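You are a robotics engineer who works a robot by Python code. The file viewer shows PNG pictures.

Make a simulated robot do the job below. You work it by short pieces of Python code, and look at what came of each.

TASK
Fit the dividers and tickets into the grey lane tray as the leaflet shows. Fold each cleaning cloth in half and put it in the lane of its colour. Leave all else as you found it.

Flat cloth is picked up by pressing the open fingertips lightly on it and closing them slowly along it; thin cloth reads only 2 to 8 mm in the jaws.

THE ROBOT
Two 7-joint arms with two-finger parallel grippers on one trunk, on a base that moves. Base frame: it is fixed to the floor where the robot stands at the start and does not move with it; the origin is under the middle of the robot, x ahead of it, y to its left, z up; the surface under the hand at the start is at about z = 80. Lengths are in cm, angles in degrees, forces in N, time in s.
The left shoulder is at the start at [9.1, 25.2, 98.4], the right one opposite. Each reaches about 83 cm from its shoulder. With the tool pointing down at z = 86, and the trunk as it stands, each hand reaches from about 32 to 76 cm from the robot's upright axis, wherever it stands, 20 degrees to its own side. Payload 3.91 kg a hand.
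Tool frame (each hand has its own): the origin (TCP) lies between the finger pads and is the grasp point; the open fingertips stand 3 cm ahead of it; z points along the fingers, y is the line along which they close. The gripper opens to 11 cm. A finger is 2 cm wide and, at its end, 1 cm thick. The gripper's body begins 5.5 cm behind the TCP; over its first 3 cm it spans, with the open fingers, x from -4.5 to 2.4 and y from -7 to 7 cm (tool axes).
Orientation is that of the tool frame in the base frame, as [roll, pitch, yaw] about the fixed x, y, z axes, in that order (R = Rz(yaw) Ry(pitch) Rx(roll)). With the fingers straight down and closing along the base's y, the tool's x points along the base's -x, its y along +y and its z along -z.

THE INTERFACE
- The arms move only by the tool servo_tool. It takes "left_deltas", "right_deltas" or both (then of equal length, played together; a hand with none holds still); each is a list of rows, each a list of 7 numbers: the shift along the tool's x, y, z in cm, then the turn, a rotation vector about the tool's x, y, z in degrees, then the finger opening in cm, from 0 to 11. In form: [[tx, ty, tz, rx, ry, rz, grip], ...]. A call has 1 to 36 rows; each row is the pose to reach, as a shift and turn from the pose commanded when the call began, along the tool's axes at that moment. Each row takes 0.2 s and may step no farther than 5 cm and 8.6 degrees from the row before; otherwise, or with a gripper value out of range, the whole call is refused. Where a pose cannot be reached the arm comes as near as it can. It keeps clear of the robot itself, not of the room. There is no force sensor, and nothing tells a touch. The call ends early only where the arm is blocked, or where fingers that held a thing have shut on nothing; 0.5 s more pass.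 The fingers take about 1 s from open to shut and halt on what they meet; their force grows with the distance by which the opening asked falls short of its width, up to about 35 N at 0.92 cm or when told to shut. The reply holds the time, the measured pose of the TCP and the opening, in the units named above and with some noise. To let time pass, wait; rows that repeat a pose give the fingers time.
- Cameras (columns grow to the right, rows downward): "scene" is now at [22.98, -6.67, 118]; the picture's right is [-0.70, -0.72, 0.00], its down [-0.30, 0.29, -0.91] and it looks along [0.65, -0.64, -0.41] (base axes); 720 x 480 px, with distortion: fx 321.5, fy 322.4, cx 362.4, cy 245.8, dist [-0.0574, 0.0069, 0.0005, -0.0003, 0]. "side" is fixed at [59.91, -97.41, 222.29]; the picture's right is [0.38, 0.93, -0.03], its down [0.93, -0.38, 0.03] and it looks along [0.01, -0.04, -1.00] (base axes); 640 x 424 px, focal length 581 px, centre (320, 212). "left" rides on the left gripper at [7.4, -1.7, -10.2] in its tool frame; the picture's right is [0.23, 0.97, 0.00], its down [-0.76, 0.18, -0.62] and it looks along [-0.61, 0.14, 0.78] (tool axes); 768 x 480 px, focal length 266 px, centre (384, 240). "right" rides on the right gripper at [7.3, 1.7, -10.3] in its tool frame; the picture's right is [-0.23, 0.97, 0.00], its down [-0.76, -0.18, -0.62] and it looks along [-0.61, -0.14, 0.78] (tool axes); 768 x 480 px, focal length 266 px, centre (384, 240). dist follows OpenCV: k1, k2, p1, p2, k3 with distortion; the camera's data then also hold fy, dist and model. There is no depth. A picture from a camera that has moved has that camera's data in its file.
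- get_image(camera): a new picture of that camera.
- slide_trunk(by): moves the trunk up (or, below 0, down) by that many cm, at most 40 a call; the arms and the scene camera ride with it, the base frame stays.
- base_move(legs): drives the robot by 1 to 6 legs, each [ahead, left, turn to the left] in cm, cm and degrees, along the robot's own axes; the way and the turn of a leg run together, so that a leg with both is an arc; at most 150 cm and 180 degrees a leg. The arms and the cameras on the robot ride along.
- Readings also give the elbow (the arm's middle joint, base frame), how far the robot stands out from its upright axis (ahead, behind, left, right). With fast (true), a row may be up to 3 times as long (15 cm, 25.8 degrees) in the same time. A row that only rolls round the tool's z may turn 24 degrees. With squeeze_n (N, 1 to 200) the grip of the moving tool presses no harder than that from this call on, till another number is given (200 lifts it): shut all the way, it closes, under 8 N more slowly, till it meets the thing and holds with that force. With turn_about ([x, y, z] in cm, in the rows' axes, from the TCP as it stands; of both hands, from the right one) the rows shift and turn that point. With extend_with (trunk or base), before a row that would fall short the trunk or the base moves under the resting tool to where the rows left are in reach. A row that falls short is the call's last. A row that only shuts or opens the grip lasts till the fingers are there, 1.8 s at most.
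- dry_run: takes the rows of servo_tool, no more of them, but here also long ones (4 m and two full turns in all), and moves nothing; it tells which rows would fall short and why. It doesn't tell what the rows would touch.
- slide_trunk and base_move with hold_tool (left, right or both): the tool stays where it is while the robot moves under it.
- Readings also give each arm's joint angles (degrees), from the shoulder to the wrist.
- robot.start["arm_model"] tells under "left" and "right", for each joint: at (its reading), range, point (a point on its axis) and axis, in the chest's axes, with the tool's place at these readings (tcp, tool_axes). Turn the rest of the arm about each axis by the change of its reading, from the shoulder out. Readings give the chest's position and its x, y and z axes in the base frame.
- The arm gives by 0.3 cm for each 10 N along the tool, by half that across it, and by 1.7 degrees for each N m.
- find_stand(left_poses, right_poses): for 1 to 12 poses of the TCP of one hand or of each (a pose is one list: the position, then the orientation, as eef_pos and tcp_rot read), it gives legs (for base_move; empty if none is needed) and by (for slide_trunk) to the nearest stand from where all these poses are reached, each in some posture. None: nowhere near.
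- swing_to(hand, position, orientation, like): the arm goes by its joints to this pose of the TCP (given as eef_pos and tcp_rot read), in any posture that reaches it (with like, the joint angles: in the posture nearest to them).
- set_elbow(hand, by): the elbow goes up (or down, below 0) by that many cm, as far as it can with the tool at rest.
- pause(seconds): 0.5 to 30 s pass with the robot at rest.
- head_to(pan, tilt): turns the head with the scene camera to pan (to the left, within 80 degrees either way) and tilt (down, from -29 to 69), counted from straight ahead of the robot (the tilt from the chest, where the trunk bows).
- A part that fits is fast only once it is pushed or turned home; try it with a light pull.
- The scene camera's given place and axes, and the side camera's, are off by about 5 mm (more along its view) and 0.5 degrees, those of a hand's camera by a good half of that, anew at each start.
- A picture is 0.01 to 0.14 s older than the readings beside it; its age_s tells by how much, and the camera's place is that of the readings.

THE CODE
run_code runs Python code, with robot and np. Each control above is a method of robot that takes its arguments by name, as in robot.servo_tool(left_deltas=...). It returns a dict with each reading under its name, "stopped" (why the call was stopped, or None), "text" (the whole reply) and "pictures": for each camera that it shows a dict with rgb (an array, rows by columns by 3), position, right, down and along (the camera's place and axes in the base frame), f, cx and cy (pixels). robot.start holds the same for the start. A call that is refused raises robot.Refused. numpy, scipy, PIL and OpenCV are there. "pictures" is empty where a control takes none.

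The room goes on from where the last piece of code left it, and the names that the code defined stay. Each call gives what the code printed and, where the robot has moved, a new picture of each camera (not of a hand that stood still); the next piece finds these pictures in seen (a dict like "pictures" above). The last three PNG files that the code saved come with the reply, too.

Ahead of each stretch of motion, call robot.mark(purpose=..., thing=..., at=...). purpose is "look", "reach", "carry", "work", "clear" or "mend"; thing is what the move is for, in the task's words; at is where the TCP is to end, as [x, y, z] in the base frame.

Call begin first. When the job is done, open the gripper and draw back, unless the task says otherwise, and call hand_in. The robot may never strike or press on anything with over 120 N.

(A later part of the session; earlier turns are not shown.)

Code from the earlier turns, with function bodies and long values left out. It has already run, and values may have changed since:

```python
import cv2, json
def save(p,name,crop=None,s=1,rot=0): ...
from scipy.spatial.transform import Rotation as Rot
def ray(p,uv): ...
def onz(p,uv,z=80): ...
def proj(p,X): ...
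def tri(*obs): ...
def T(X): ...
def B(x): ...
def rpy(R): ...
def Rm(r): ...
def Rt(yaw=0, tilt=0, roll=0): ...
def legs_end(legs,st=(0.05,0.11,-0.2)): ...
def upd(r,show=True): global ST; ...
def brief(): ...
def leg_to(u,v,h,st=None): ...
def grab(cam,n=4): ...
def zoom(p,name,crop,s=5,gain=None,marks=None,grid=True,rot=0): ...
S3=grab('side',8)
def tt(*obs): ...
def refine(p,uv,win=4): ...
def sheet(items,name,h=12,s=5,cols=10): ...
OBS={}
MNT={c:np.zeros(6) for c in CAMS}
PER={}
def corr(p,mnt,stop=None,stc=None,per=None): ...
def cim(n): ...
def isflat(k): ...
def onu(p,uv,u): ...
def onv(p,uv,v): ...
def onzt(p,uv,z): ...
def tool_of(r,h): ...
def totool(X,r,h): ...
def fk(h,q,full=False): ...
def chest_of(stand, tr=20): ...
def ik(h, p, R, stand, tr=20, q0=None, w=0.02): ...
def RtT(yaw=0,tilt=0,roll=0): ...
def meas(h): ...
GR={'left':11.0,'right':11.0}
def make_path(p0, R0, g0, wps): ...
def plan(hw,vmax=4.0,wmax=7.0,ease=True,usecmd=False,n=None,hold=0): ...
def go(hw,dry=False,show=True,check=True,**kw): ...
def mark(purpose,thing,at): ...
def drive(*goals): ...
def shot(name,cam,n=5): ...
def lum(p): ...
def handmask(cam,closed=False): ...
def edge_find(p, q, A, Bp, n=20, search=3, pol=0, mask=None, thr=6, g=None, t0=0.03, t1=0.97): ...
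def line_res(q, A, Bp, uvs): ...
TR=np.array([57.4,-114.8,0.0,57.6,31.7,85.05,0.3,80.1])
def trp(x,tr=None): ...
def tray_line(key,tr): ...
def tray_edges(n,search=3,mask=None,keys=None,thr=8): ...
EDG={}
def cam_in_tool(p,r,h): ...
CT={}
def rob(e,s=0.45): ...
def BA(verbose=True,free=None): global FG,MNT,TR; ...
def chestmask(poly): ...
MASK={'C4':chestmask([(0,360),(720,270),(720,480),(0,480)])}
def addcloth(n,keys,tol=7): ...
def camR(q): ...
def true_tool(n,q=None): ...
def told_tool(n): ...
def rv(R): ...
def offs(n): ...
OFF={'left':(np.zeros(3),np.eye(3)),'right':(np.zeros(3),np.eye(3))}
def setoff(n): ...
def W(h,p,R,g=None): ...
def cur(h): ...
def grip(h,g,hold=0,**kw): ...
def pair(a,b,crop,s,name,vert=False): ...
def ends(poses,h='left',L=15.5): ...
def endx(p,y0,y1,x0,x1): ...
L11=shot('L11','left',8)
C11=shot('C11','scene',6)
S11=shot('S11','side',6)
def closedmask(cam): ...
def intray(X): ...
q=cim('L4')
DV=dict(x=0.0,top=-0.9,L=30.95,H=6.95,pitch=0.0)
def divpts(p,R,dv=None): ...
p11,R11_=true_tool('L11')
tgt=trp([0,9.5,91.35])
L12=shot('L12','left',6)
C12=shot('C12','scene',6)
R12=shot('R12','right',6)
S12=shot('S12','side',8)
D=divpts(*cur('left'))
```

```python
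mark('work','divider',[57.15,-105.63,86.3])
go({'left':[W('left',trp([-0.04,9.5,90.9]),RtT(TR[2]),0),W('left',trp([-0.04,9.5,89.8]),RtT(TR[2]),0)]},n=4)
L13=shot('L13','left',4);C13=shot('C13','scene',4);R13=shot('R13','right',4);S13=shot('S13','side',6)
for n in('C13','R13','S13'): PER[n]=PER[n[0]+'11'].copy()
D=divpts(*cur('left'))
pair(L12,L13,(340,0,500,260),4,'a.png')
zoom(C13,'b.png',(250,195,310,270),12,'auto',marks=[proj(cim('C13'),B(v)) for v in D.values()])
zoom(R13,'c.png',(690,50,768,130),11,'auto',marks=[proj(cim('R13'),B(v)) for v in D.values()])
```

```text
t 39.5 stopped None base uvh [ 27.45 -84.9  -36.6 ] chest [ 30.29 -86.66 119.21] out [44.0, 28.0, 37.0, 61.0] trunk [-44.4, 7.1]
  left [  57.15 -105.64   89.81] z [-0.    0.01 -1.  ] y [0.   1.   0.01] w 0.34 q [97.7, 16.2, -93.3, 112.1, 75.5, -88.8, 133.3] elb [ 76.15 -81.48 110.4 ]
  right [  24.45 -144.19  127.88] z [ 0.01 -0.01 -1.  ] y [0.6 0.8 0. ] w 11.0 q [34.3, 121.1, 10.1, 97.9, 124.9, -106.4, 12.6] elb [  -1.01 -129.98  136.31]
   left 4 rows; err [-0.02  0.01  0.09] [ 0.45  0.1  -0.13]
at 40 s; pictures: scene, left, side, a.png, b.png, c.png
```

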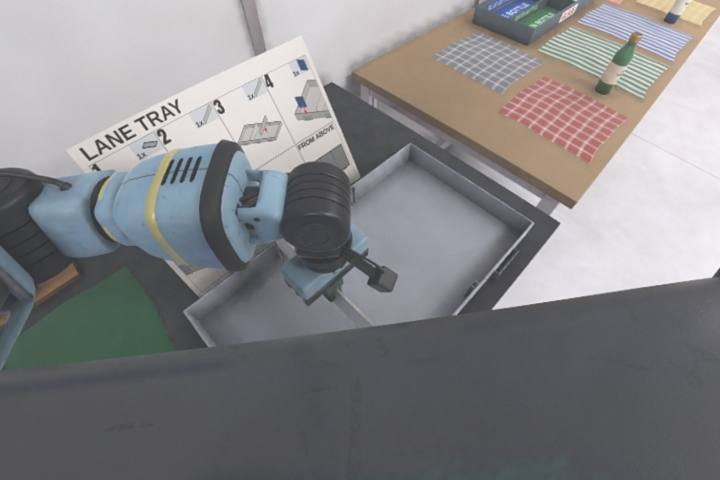

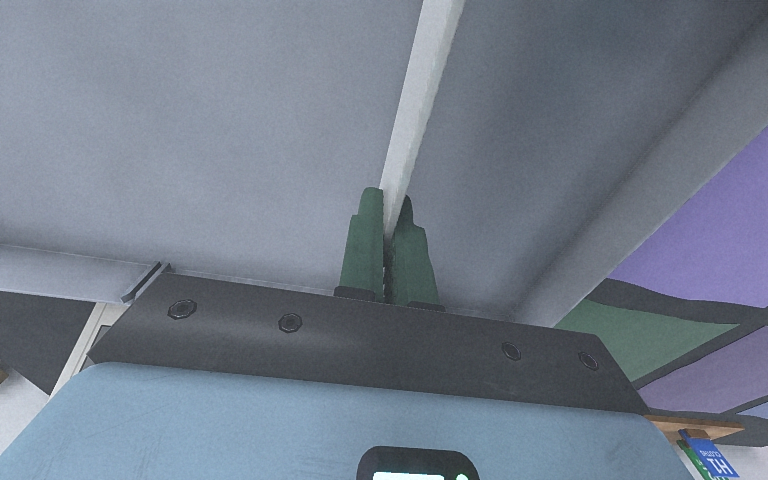

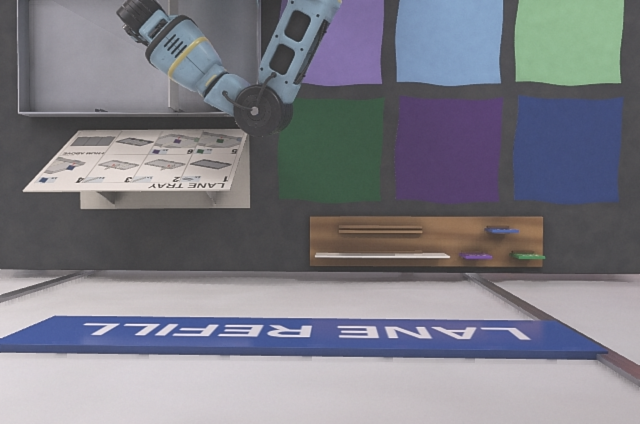

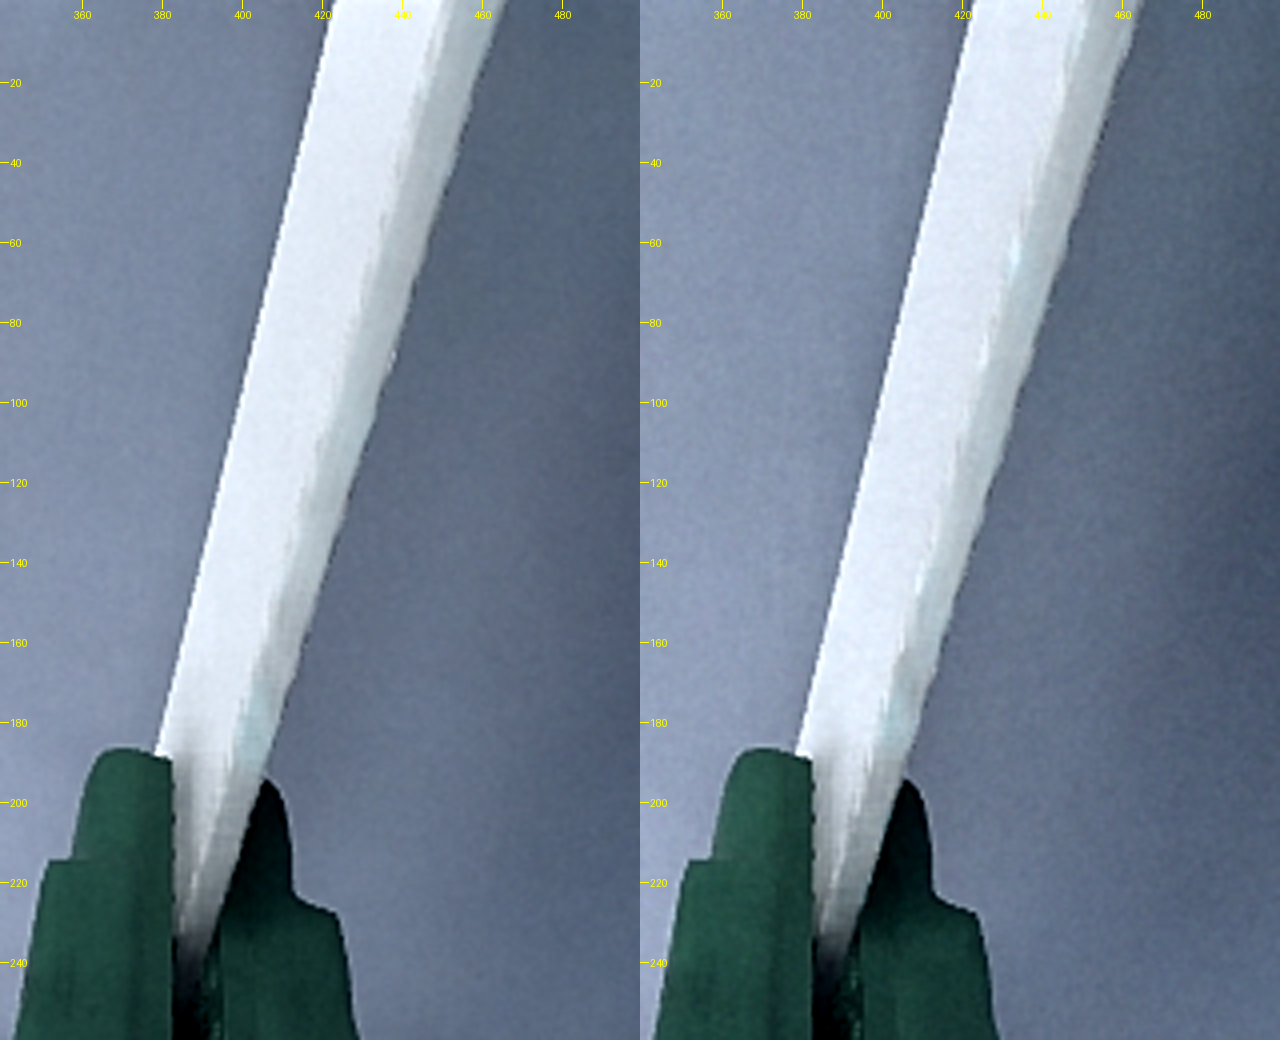

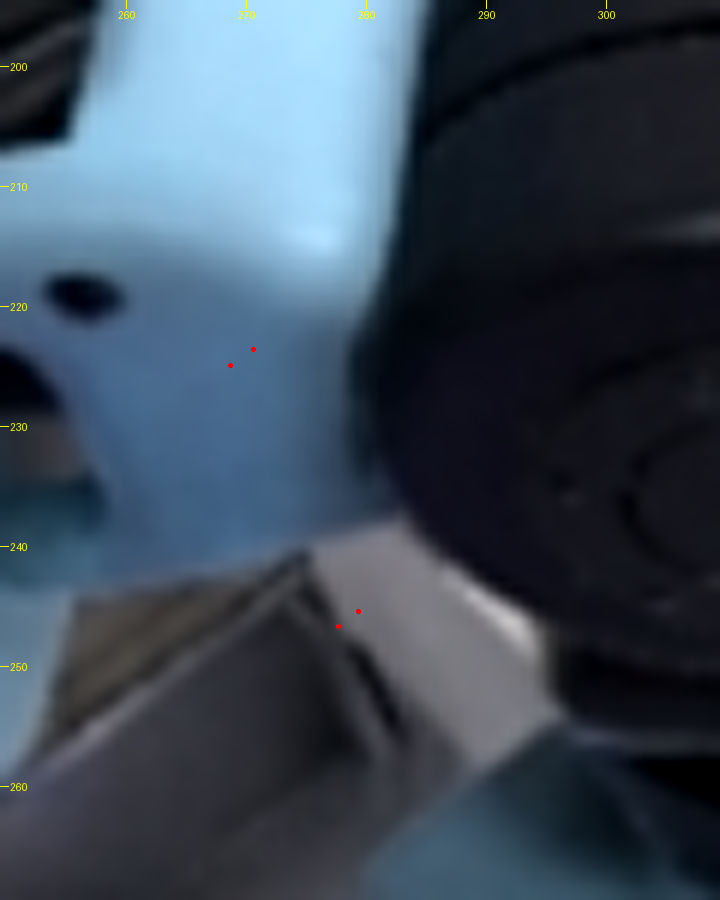

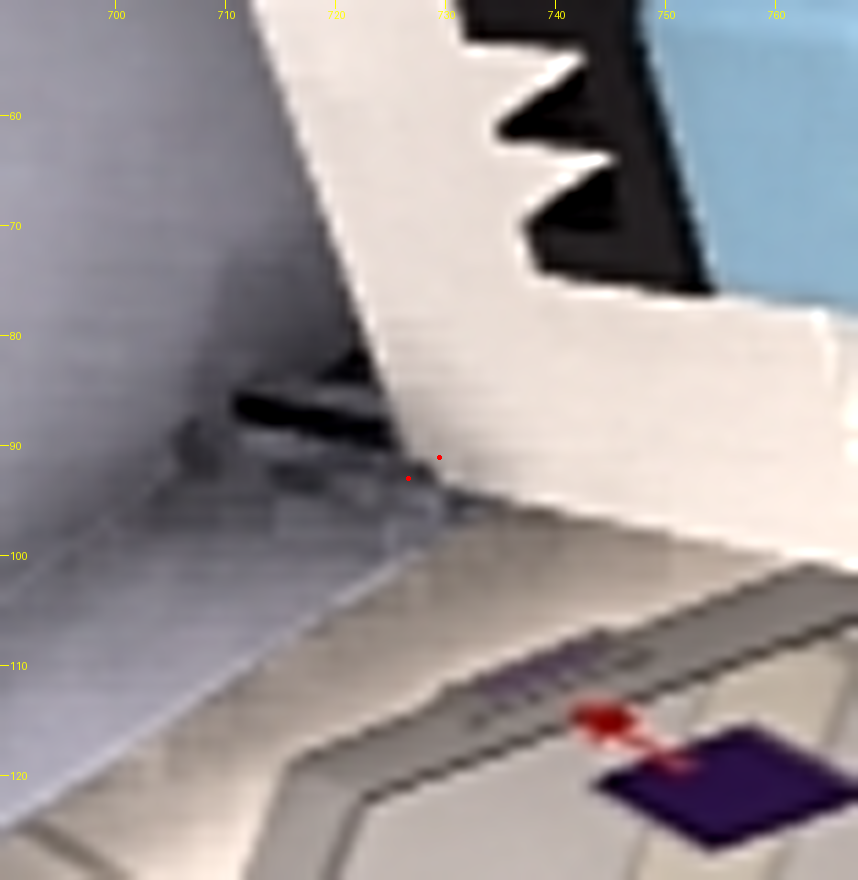

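```python
def rel(h,zs,g=None,**kw):
    g=GR[h] if g is None else g
    p0,_=meas(h)
    r=robot.servo_tool(**{h+'_deltas':[[0,0,float(z),0,0,0,g] for z in zs]},**kw);GR[h]=g;upd(r);p1,_=meas(h)
    print('asked',zs[-1],'moved',p1-p0);return r
rel('left',[0.4,1.1,1.9,2.6,3.2,3.6,3.9,4.1])
L14=shot('L14','left',4);R14=shot('R14','right',4);PER['R14']=PER['R11'].copy()
D=divpts(*cur('left'))
pair(L13,L14,(340,0,500,260),4,'a.png')
zoom(R14,'c.png',(670,40,768,130),10,'auto',marks=[proj(cim('R14'),B(v)) for v in D.values()])
```

```text
t 41.3 stopped None base uvh [ 27.44 -84.89 -36.6 ] chest [ 30.26 -86.58 119.21] out [44.0, 28.0, 37.0, 61.0] trunk [-44.4, 7.1]
  left [  57.15 -105.57   86.23] z [-0.01  0.01 -1.  ] y [0.   1.   0.01] w 0.34 q [94.9, 16.0, -96.4, 109.7, 71.7, -85.5, 132.1] elb [ 75.76 -81.33 108.71]
  right [  24.39 -144.08  127.92] z [ 0.01 -0.01 -1.  ] y [0.6 0.8 0. ] w 11.0 q [34.3, 121.1, 10.1, 97.9, 124.9, -106.4, 12.6] elb [  -1.01 -129.98  136.31]
asked 4.1 moved [-0.    0.06 -3.58]
at 41 s; pictures: scene, left, side, a.png, c.png
```

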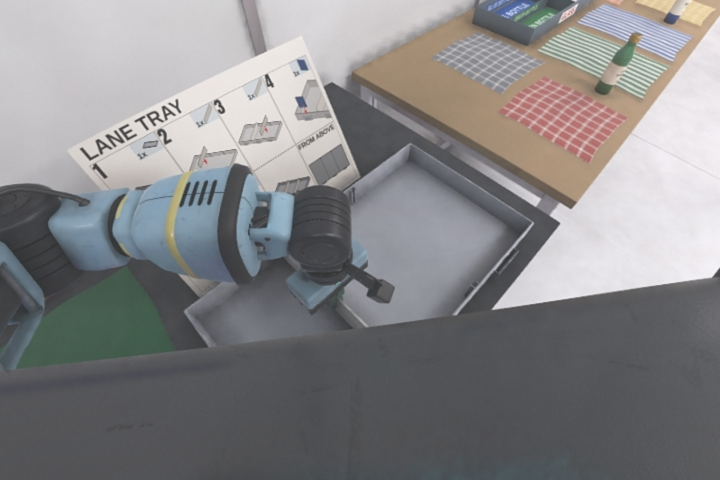

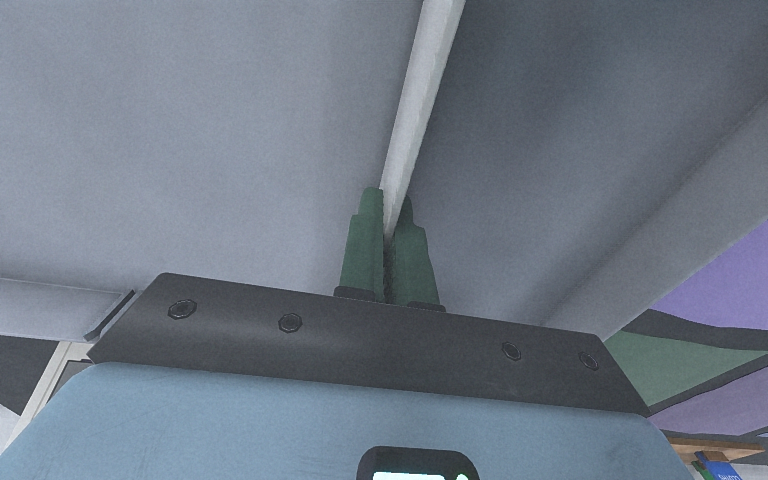

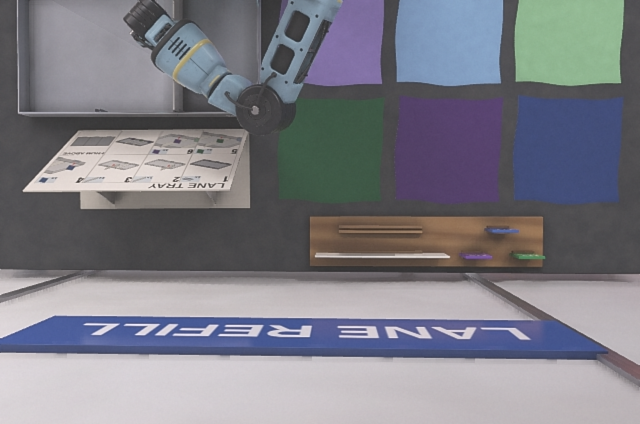

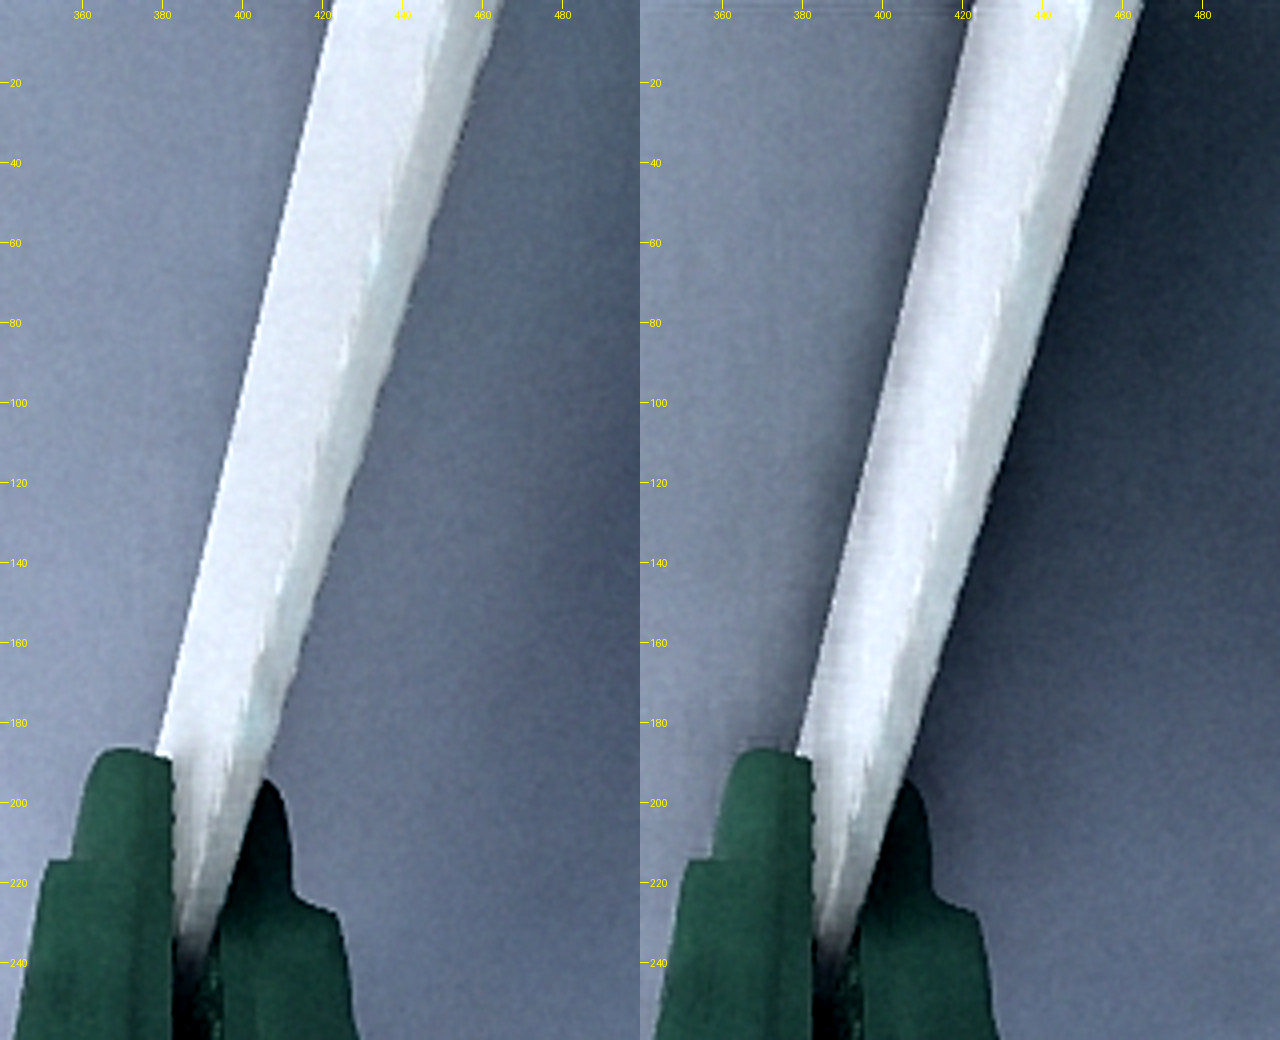

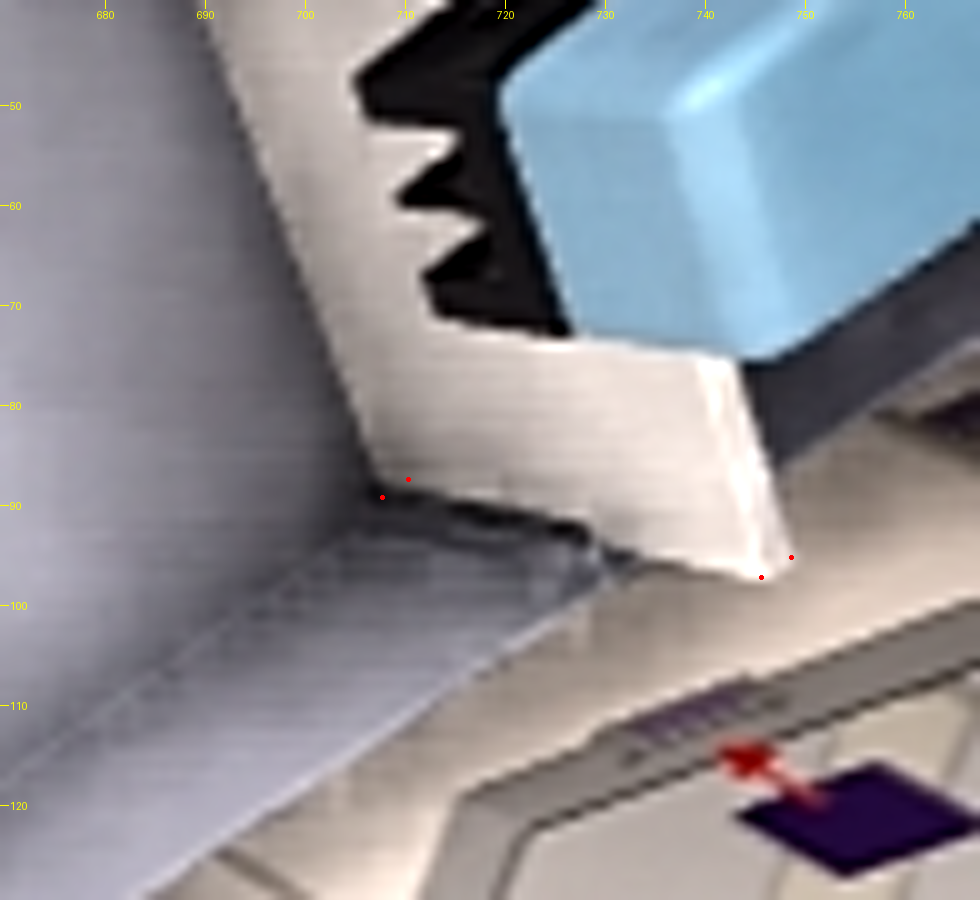

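```python
rel('left',[0.2,0.4])
z0=meas('left')[0][2]
rel('left',[-0.4,-0.8,-1.05,-1.25])
L15=shot('L15','left',4);R15=grab('right',4);C15=grab('scene',4)
pair(L14,L15,(340,0,500,260),4,'a.png')
pair(R14,R15,(670,40,768,130),7,'b.png')
pair(C13,C15,(170,280,240,350),9,'c.png')
```

```text
t 41.9 stopped None base uvh [ 27.45 -84.9  -36.6 ] chest [ 30.22 -86.54 119.21] out [44.0, 28.0, 37.0, 61.0] trunk [-44.4, 7.1]
  left [  57.15 -105.57   86.22] z [-0.01  0.01 -1.  ] y [0.   1.   0.01] w 0.34 q [94.8, 16.0, -96.4, 109.6, 71.7, -85.5, 132.1] elb [ 75.76 -81.33 108.71]
  right [  24.35 -144.04  127.92] z [ 0.01 -0.01 -1.  ] y [0.6 0.8 0. ] w 11.0 q [34.3, 121.1, 10.1, 97.9, 124.9, -106.3, 12.6] elb [  -1.01 -129.98  136.31]
asked 0.4 moved [ 0.    0.   -0.01]
t 43.0 stopped None base uvh [ 27.44 -84.91 -36.6 ] chest [ 30.3  -86.65 119.17] out [44.0, 28.0, 37.0, 61.0] trunk [-44.4, 7.1]
  left [  57.17 -105.59   86.46] z [-0.    0.01 -1.  ] y [0.   1.   0.01] w 0.34 q [95.0, 16.0, -96.1, 110.0, 71.9, -86.0, 132.4] elb [ 75.76 -81.33 108.71]
  right [  24.44 -144.15  127.94] z [ 0.01 -0.01 -1.  ] y [0.6 0.8 0. ] w 11.0 q [34.4, 121.1, 10.1, 97.8, 124.9, -106.4, 12.5] elb [  -1.01 -129.98  136.31]
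asked -1.25 moved [ 0.02 -0.01  0.24]
at 43 s; pictures: scene, side, a.png, b.png, c.png
```

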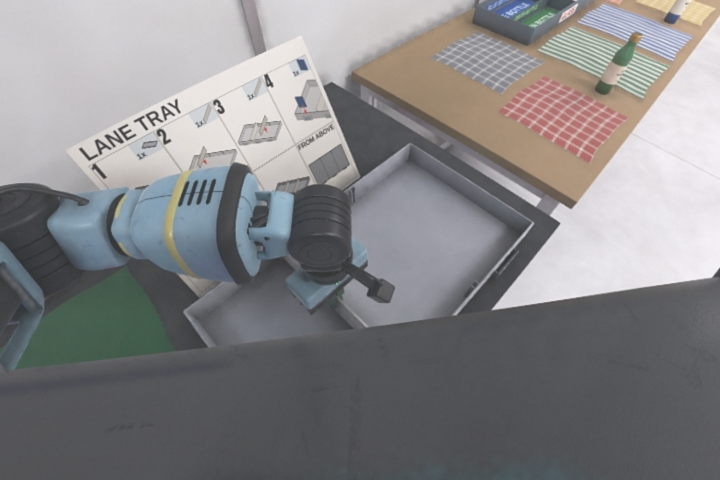

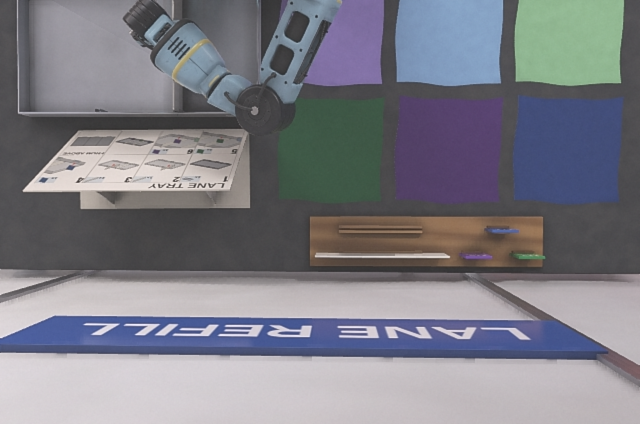

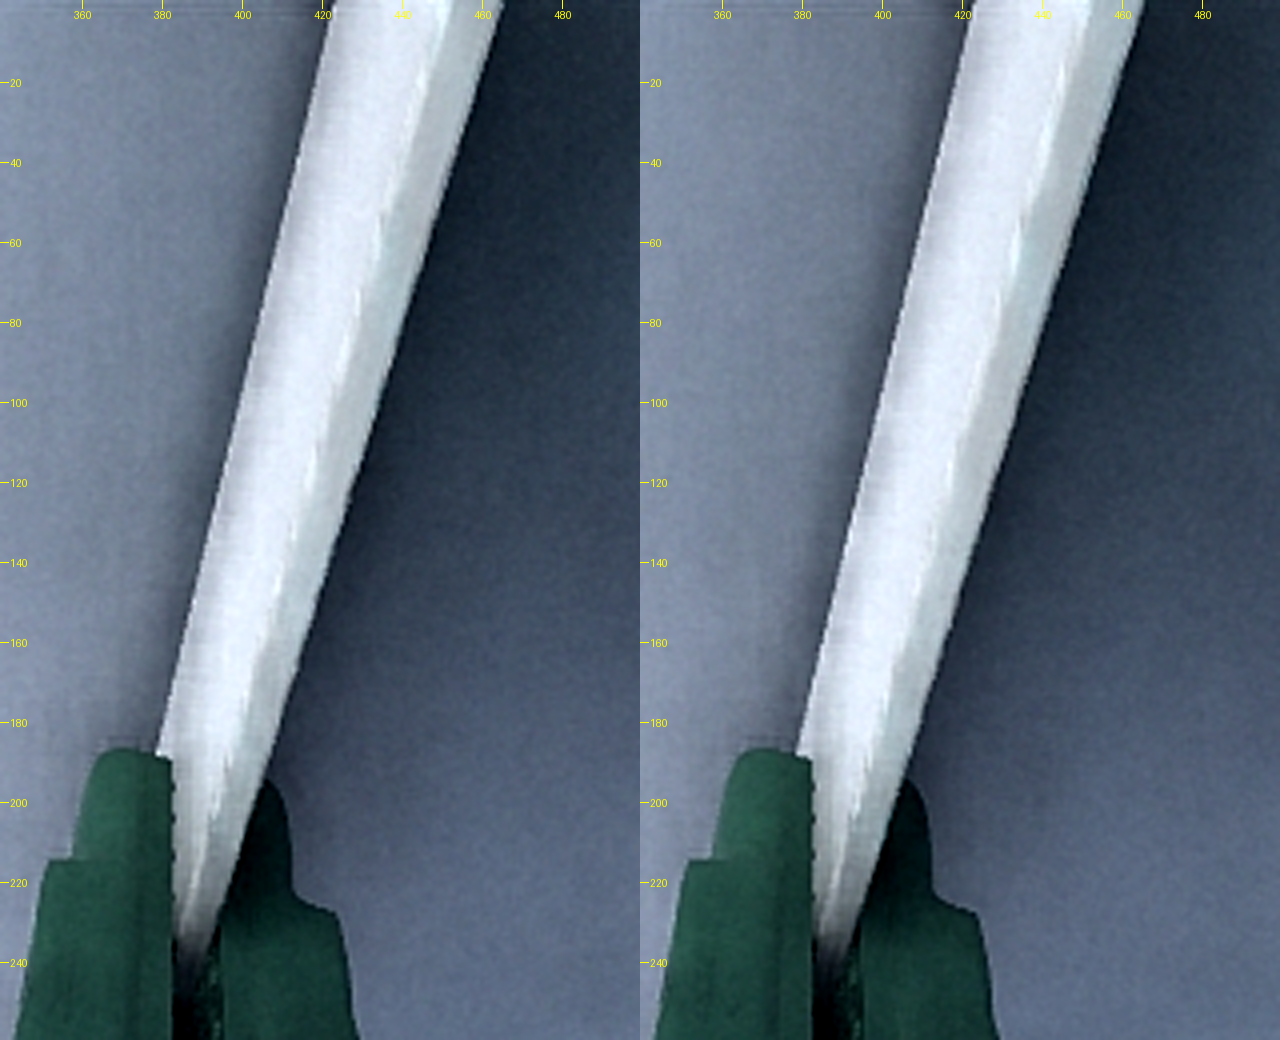

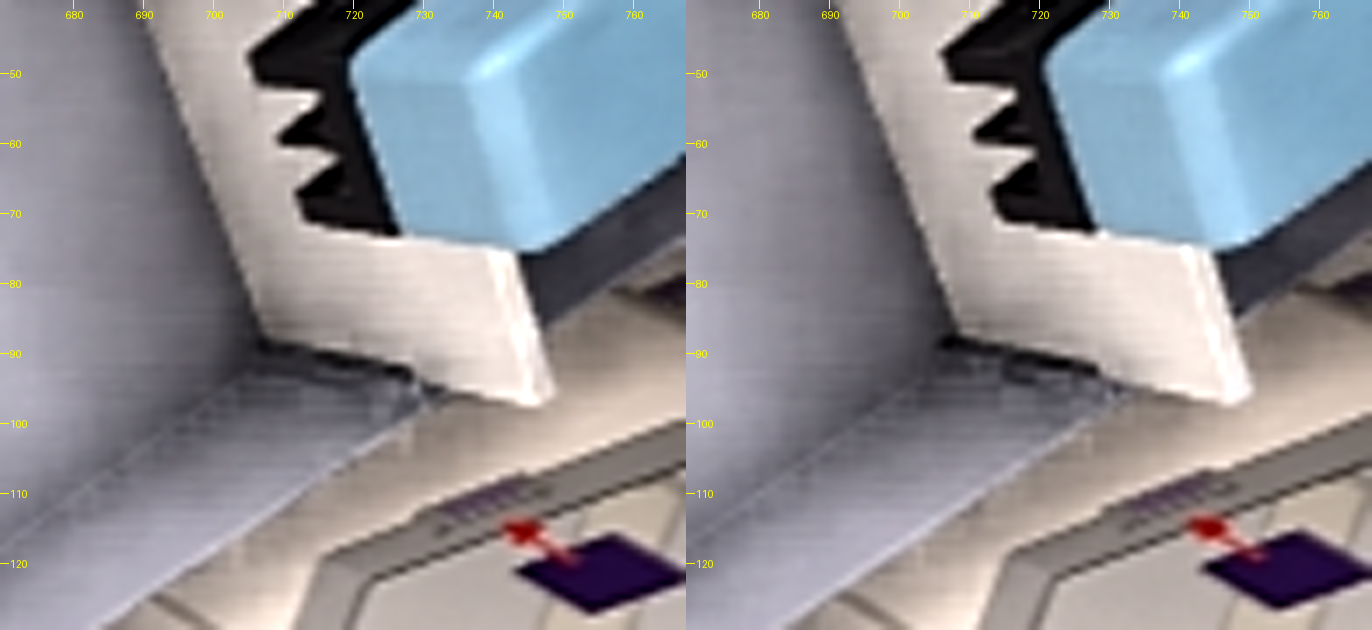

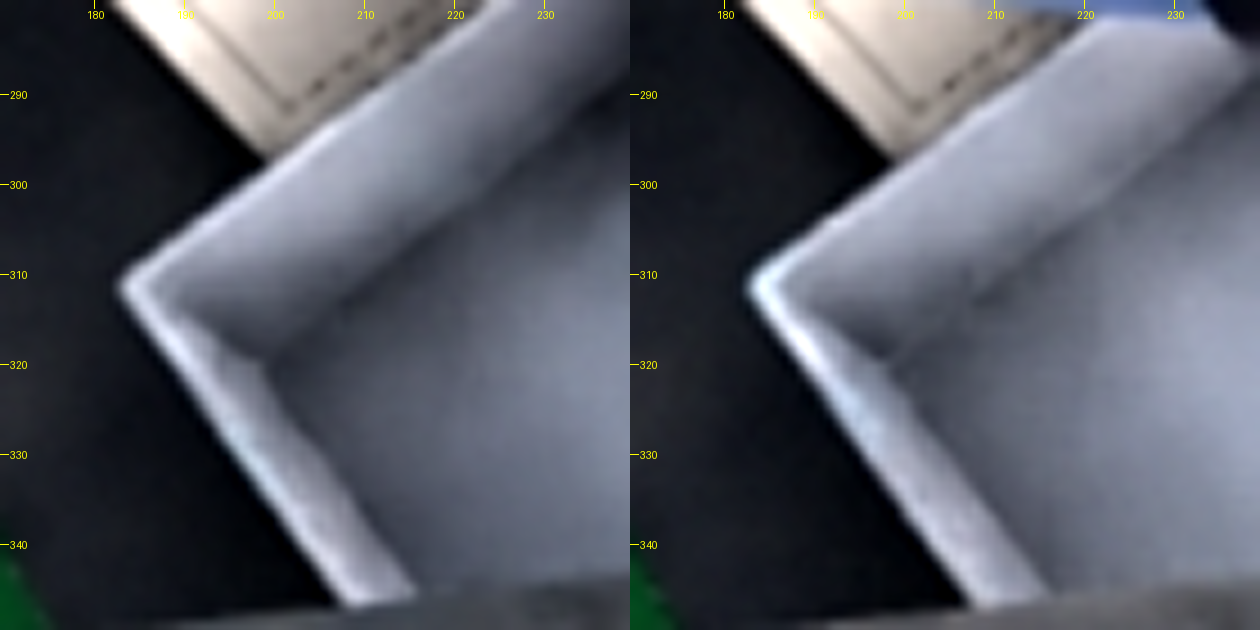

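```python
rel('left',[0,-0.25,-0.5,-0.75,-1.0],squeeze_n=4)
L16=shot('L16','left',4);R16=grab('right',4)
pair(L15,L16,(340,0,500,260),4,'a.png')
pair(R15,R16,(670,40,768,130),7,'b.png')
```

```text
t 44.5 stopped None base uvh [ 27.45 -84.9  -36.6 ] chest [ 30.3  -86.65 119.18] out [44.0, 28.0, 37.0, 61.0] trunk [-44.4, 7.1]
  left [  57.17 -105.63   87.52] z [-0.01  0.01 -1.  ] y [0.   1.   0.01] w 0.4 q [95.8, 16.2, -95.2, 110.9, 72.8, -86.8, 132.6] elb [ 75.87 -81.3  109.19]
  right [  24.46 -144.16  127.89] z [ 0.01 -0.01 -1.  ] y [0.6 0.8 0. ] w 11.0 q [34.4, 121.1, 10.1, 97.9, 124.9, -106.4, 12.5] elb [  -1.01 -129.98  136.31]
asked -1.0 moved [ 0.01 -0.04  1.06]
at 44 s; pictures: scene, left, side, a.png, b.png
```

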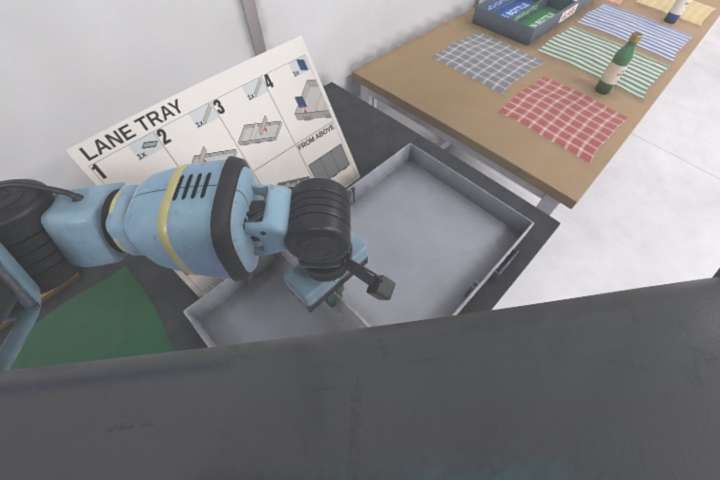

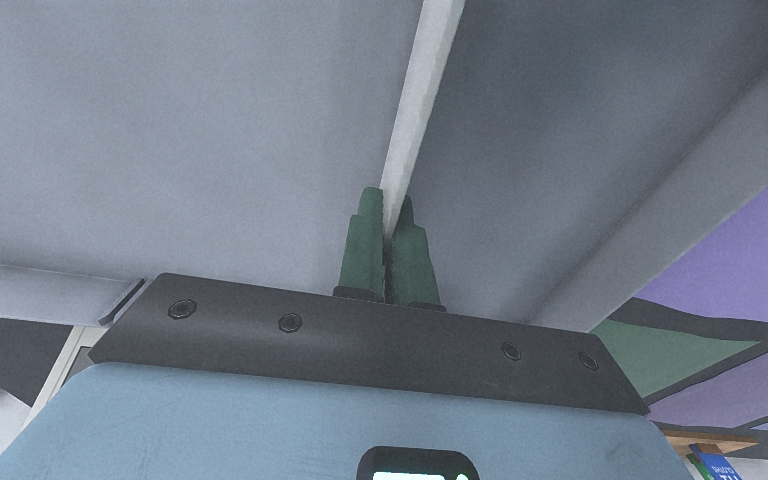

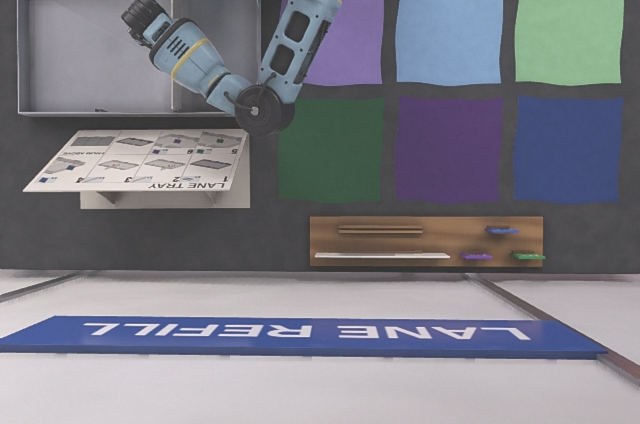

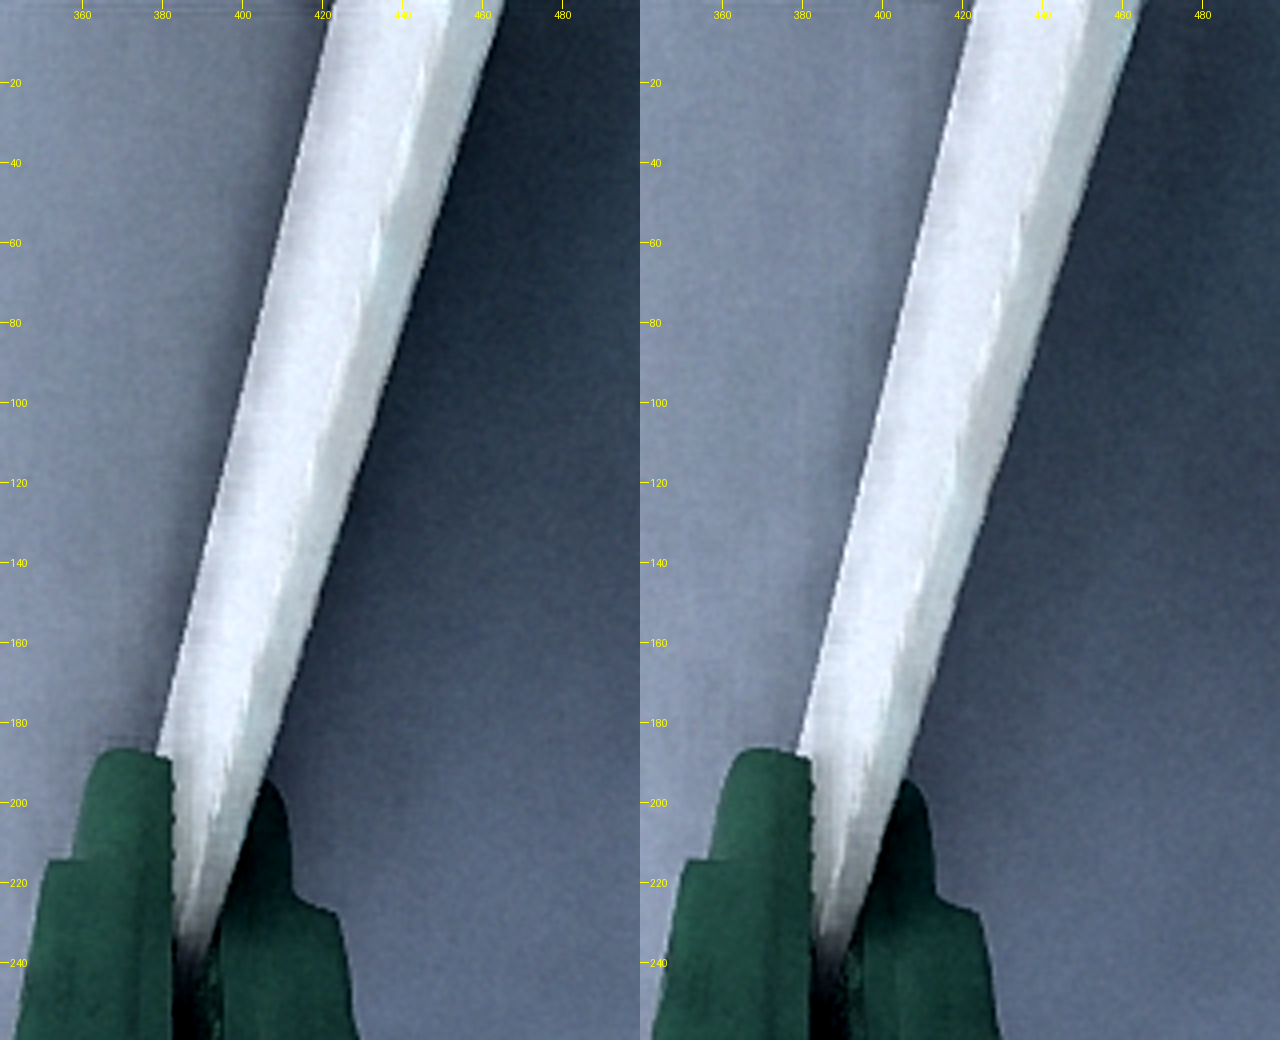

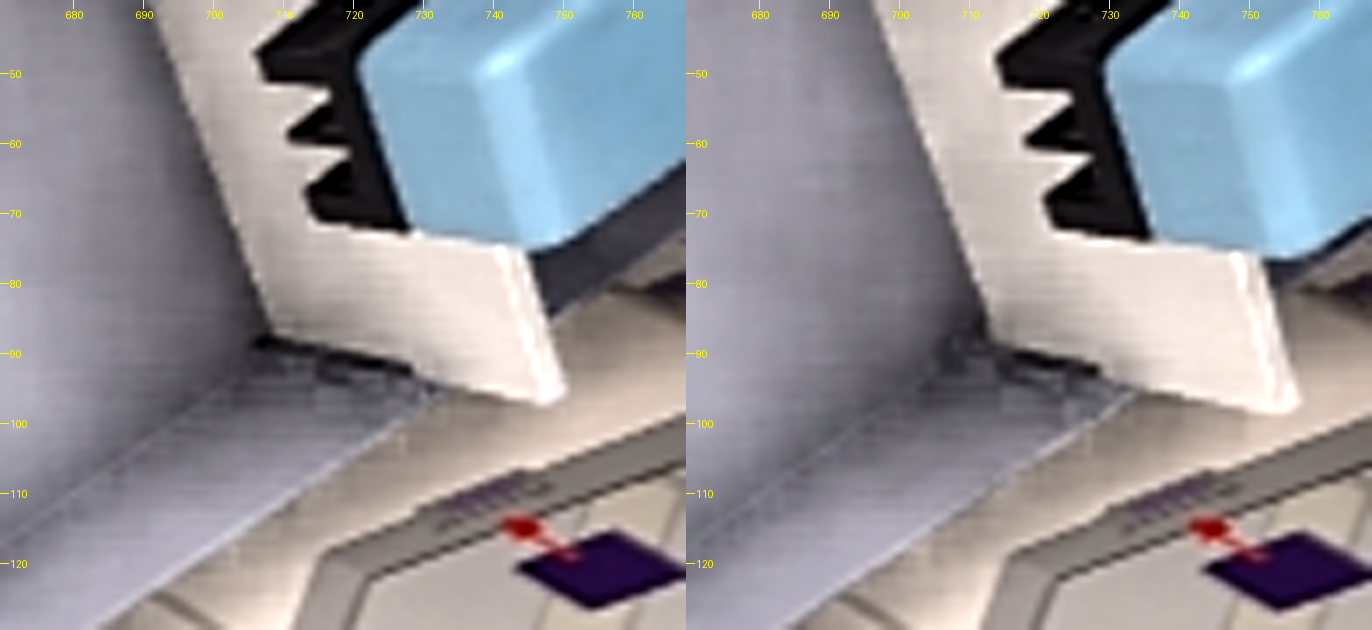

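```python
def simcam(h,p,R):
    ct=corr(CT[h],MNT[h]);q=dict(ct);q['position']=B(np.array(p)+R@ct['position'])
    for k in('right','down','along'): q[k]=B(R@ct[k])
    return q
pts_={'n1':trp([-15.3,9.5,84.8]),'n2':trp([-15.3,-9.5,84.8]),'f1':trp([15.3,9.5,84.8]),'f2':trp([15.3,-9.5,84.8])}
for p,yaw,tilt in [([28,-138,112],10,0),([30,-140,108],15,10),([30,-142,108],30,10),([32,-145,110],30,0)]:
    R=RtT(yaw)@Rot.from_euler('y',-tilt,degrees=True).as_matrix()
    q=simcam('right',p,R);print(p,yaw,R[:,2],{k:proj(q,B(v)).round(0).tolist() for k,v in pts_.items()})
    go({'right':[(p,R,11)]},dry=True)
```

```text
[28, -138, 112] 10 [-0.  0. -1.] {'n1': [594.0, 190.0], 'n2': [472.0, 196.0], 'f1': [536.0, 310.0], 'f2': [452.0, 313.0]}
9 rows: every row is in reach
[30, -140, 108] 15 [ 0.17  0.04 -0.98] {'n1': [608.0, 173.0], 'n2': [481.0, 171.0], 'f1': [521.0, 285.0], 'f2': [440.0, 286.0]}
10 rows: every row is in reach
[30, -142, 108] 30 [ 0.15  0.09 -0.98] {'n1': [560.0, 217.0], 'n2': [463.0, 194.0], 'f1': [468.0, 302.0], 'f2': [397.0, 293.0]}
12 rows: every row is in reach
[32, -145, 110] 30 [-0.  0. -1.] {'n1': [586.0, 242.0], 'n2': [488.0, 214.0], 'f1': [491.0, 336.0], 'f2': [418.0, 323.0]}
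12 rows: every row is in reach
at 44 s; pictures: scene, side
```

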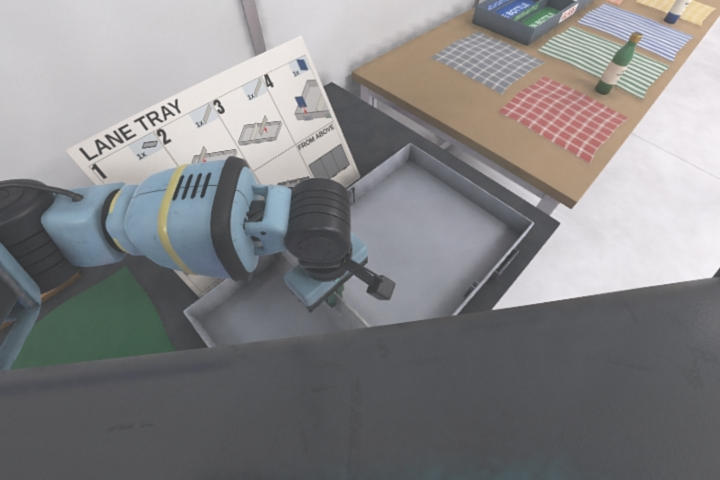

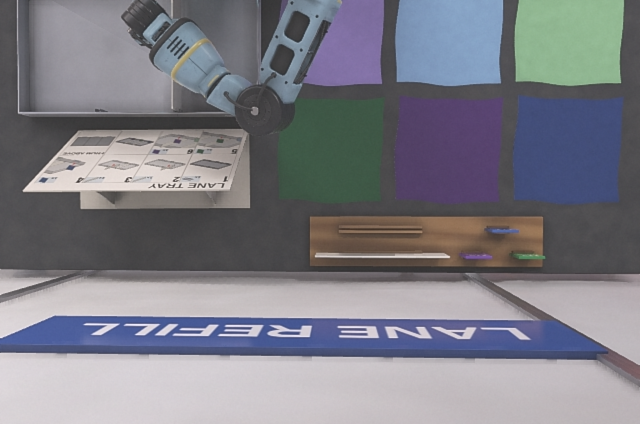

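```python
pR=[38,-144,106];RR=RtT(8)@Rot.from_euler('y',-20,degrees=True).as_matrix()
q=simcam('right',pR,RR);print({k:proj(q,B(v)).round(0).tolist() for k,v in pts_.items()})
p,R=meas('left')
w={'left':[(p+[0,0,3.7],R,0)],'right':[(pR,RR,11)]}
go(w,dry=True)
mark('mend','divider',p+[0,0,3.7])
go(w,squeeze_n=200)
R17=shot('R17','right',6);L17=shot('L17','left',4)
D=divpts(*cur('left'))
uv=proj(cim('R17'),B(pts_['n1'])).astype(int)
zoom(R17,'a.png',(uv[0]-45,uv[1]-40,uv[0]+55,uv[1]+45),11,'auto',marks=[proj(cim('R17'),B(v)) for v in D.values()])
```

```text
{'n1': [751.0, 37.0], 'n2': [559.0, 60.0], 'f1': [582.0, 218.0], 'f2': [485.0, 228.0]}
9 rows: every row is in reach
t 46.6 stopped None base uvh [ 27.45 -84.9  -36.6 ] chest [ 30.26 -86.65 119.24] out [50.0, 28.0, 37.0, 64.0] trunk [-44.4, 7.1]
  left [  57.18 -105.67   91.29] z [-0.01  0.01 -1.  ] y [0.   1.   0.01] w 0.34 q [99.2, 16.3, -92.4, 112.8, 77.3, -89.3, 133.7] elb [ 76.34 -81.64 111.39]
  right [  37.95 -144.02  105.92] z [ 0.34  0.05 -0.94] y [-0.14  0.99  0.  ] w 11.0 q [5.8, 105.8, 14.5, 113.3, 110.4, -63.6, -20.5] elb [   2.   -136.72  127.2 ]
   left 9 rows; err [ 0.01 -0.04  0.07] [ 0. -0.  0.]
   right 9 rows; err [-0.05 -0.02 -0.08] [0.19 0.03 0.27]
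at 47 s; pictures: scene, right, left, side, a.png
```

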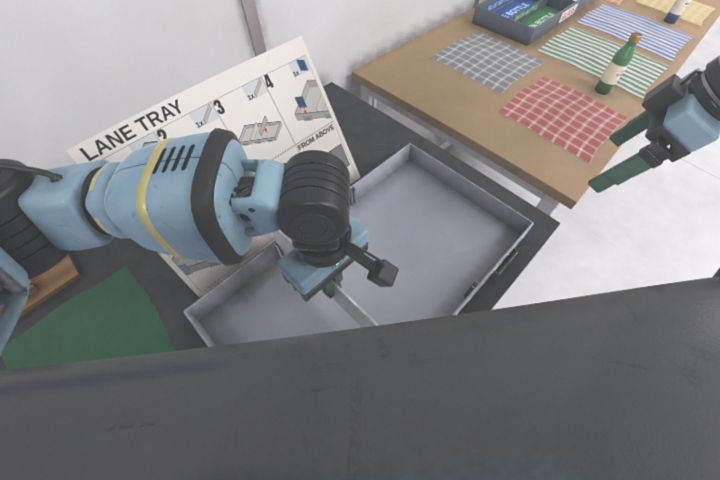

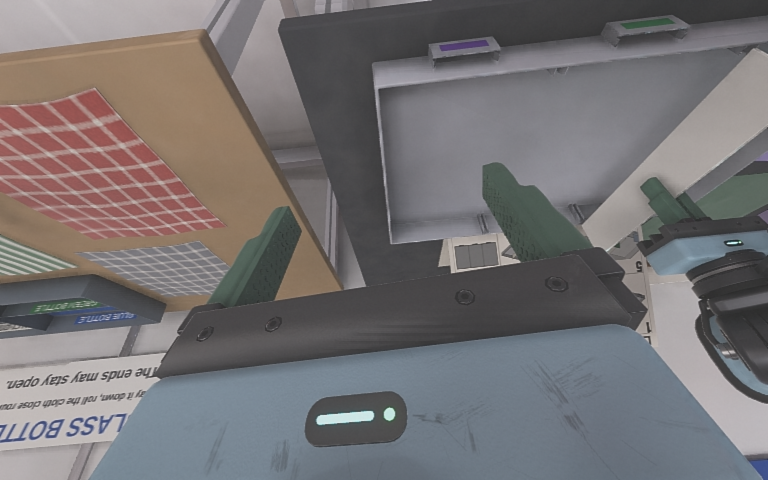

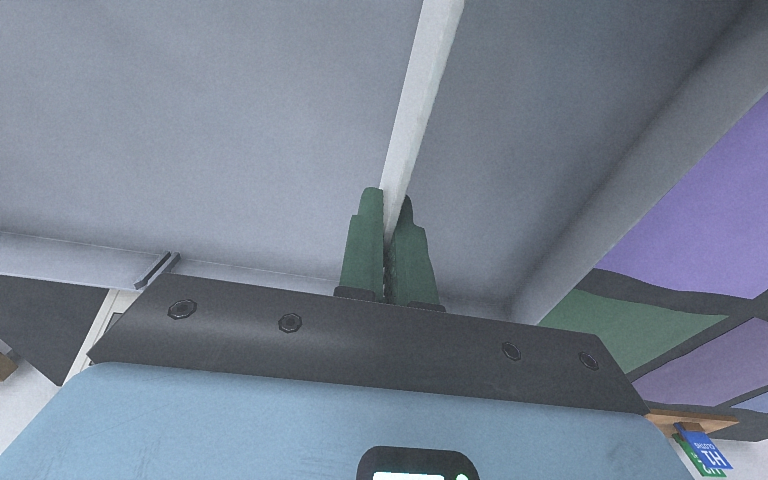

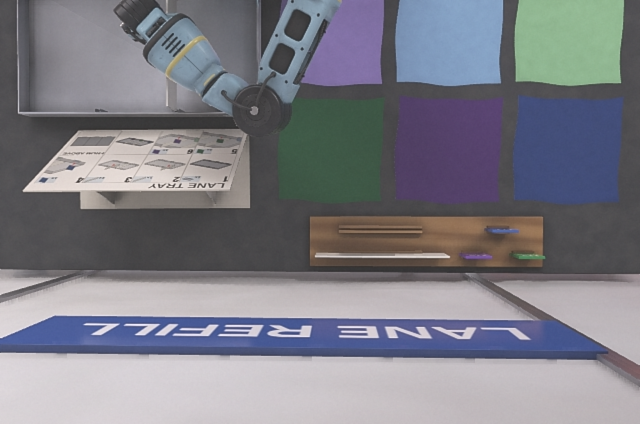

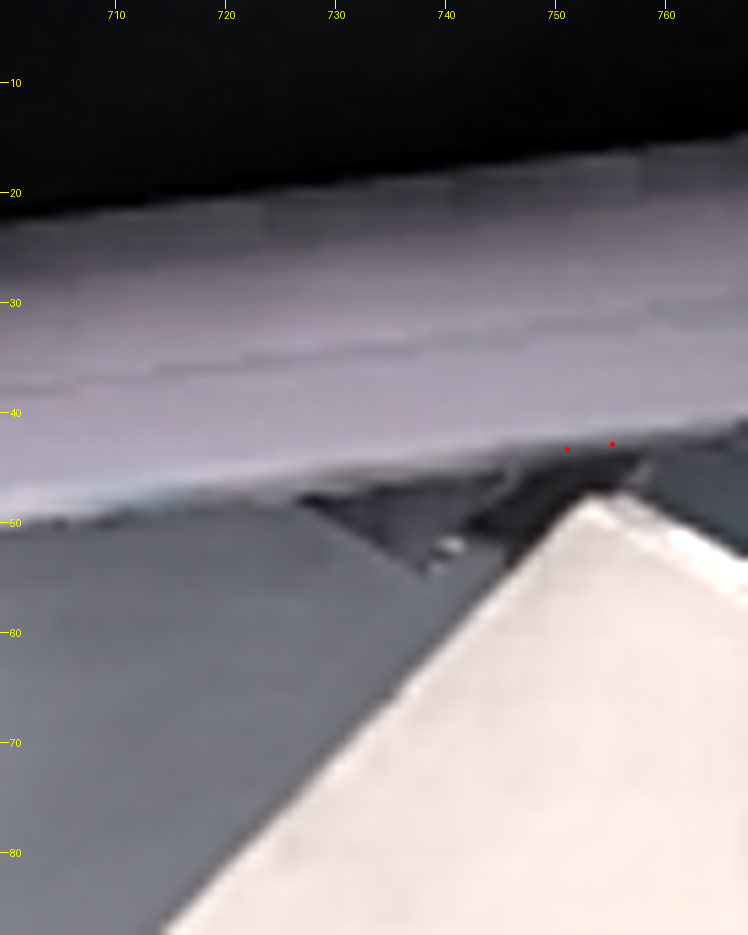

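```python
S17=shot('S17','side',6)
print(np.abs(S17['rgb'][100:120,10:140]-S3['rgb'][100:120,10:140]).mean())
m=handmask('right');m[:,:]|=0;cv2.fillPoly(m,[np.array([(750,44),(768,44),(768,480),(560,260)])],1);MASK['R17']=m
PER['R17']=np.zeros(6)
EDG['R17']=tray_edges('R17',search=7,mask=m)
BA(False)
EDG['R17']=tray_edges('R17',search=2,mask=m);BA(False)
print(PER['R17'],TR,{k:len(v) for k,v in EDG['R17'].items()})
q=cim('R17');D=divpts(*cur('left'))
ribs=[trp([sx*x,sy*9.5+dy,TR[5]]) for sx in(1,-1) for x in(15.65,14.85) for sy in(1,-1) for dy in(-.55,.55)]
mk=[proj(q,B(v)) for v in list(D.values())+ribs]
zoom(R17,'a.png',(700,20,768,80),14,'auto',marks=mk)
zoom(R17,'b.png',(545,190,625,250),14,'auto',marks=mk)
zoom(R17,'c.png',(365,0,705,100),4.4,'auto',marks=np.vstack(list(EDG['R17'].values())))
print({k:intray(v) for k,v in D.items() if k[1]=='B'})
```

```text
7.017922008547009
[ 0.2   0.26  0.01 -0.19 -0.09 -0.15] [  57.2  -115.04    0.13   57.73   31.99   84.81    0.37   79.99] {('F', 'top'): 6, ('N', 'bot'): 16, ('N', 'in'): 21, ('R', 'bot'): 30, ('R', 'in'): 30}
{'NBl': array([-15.53,   9.65,  85.37]), 'NBr': array([-15.53,   9.25,  85.37]), 'FBl': array([15.42,  9.58, 85.27]), 'FBr': array([15.42,  9.18, 85.27])}
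at 47 s; pictures: a.png, b.png, c.png
```

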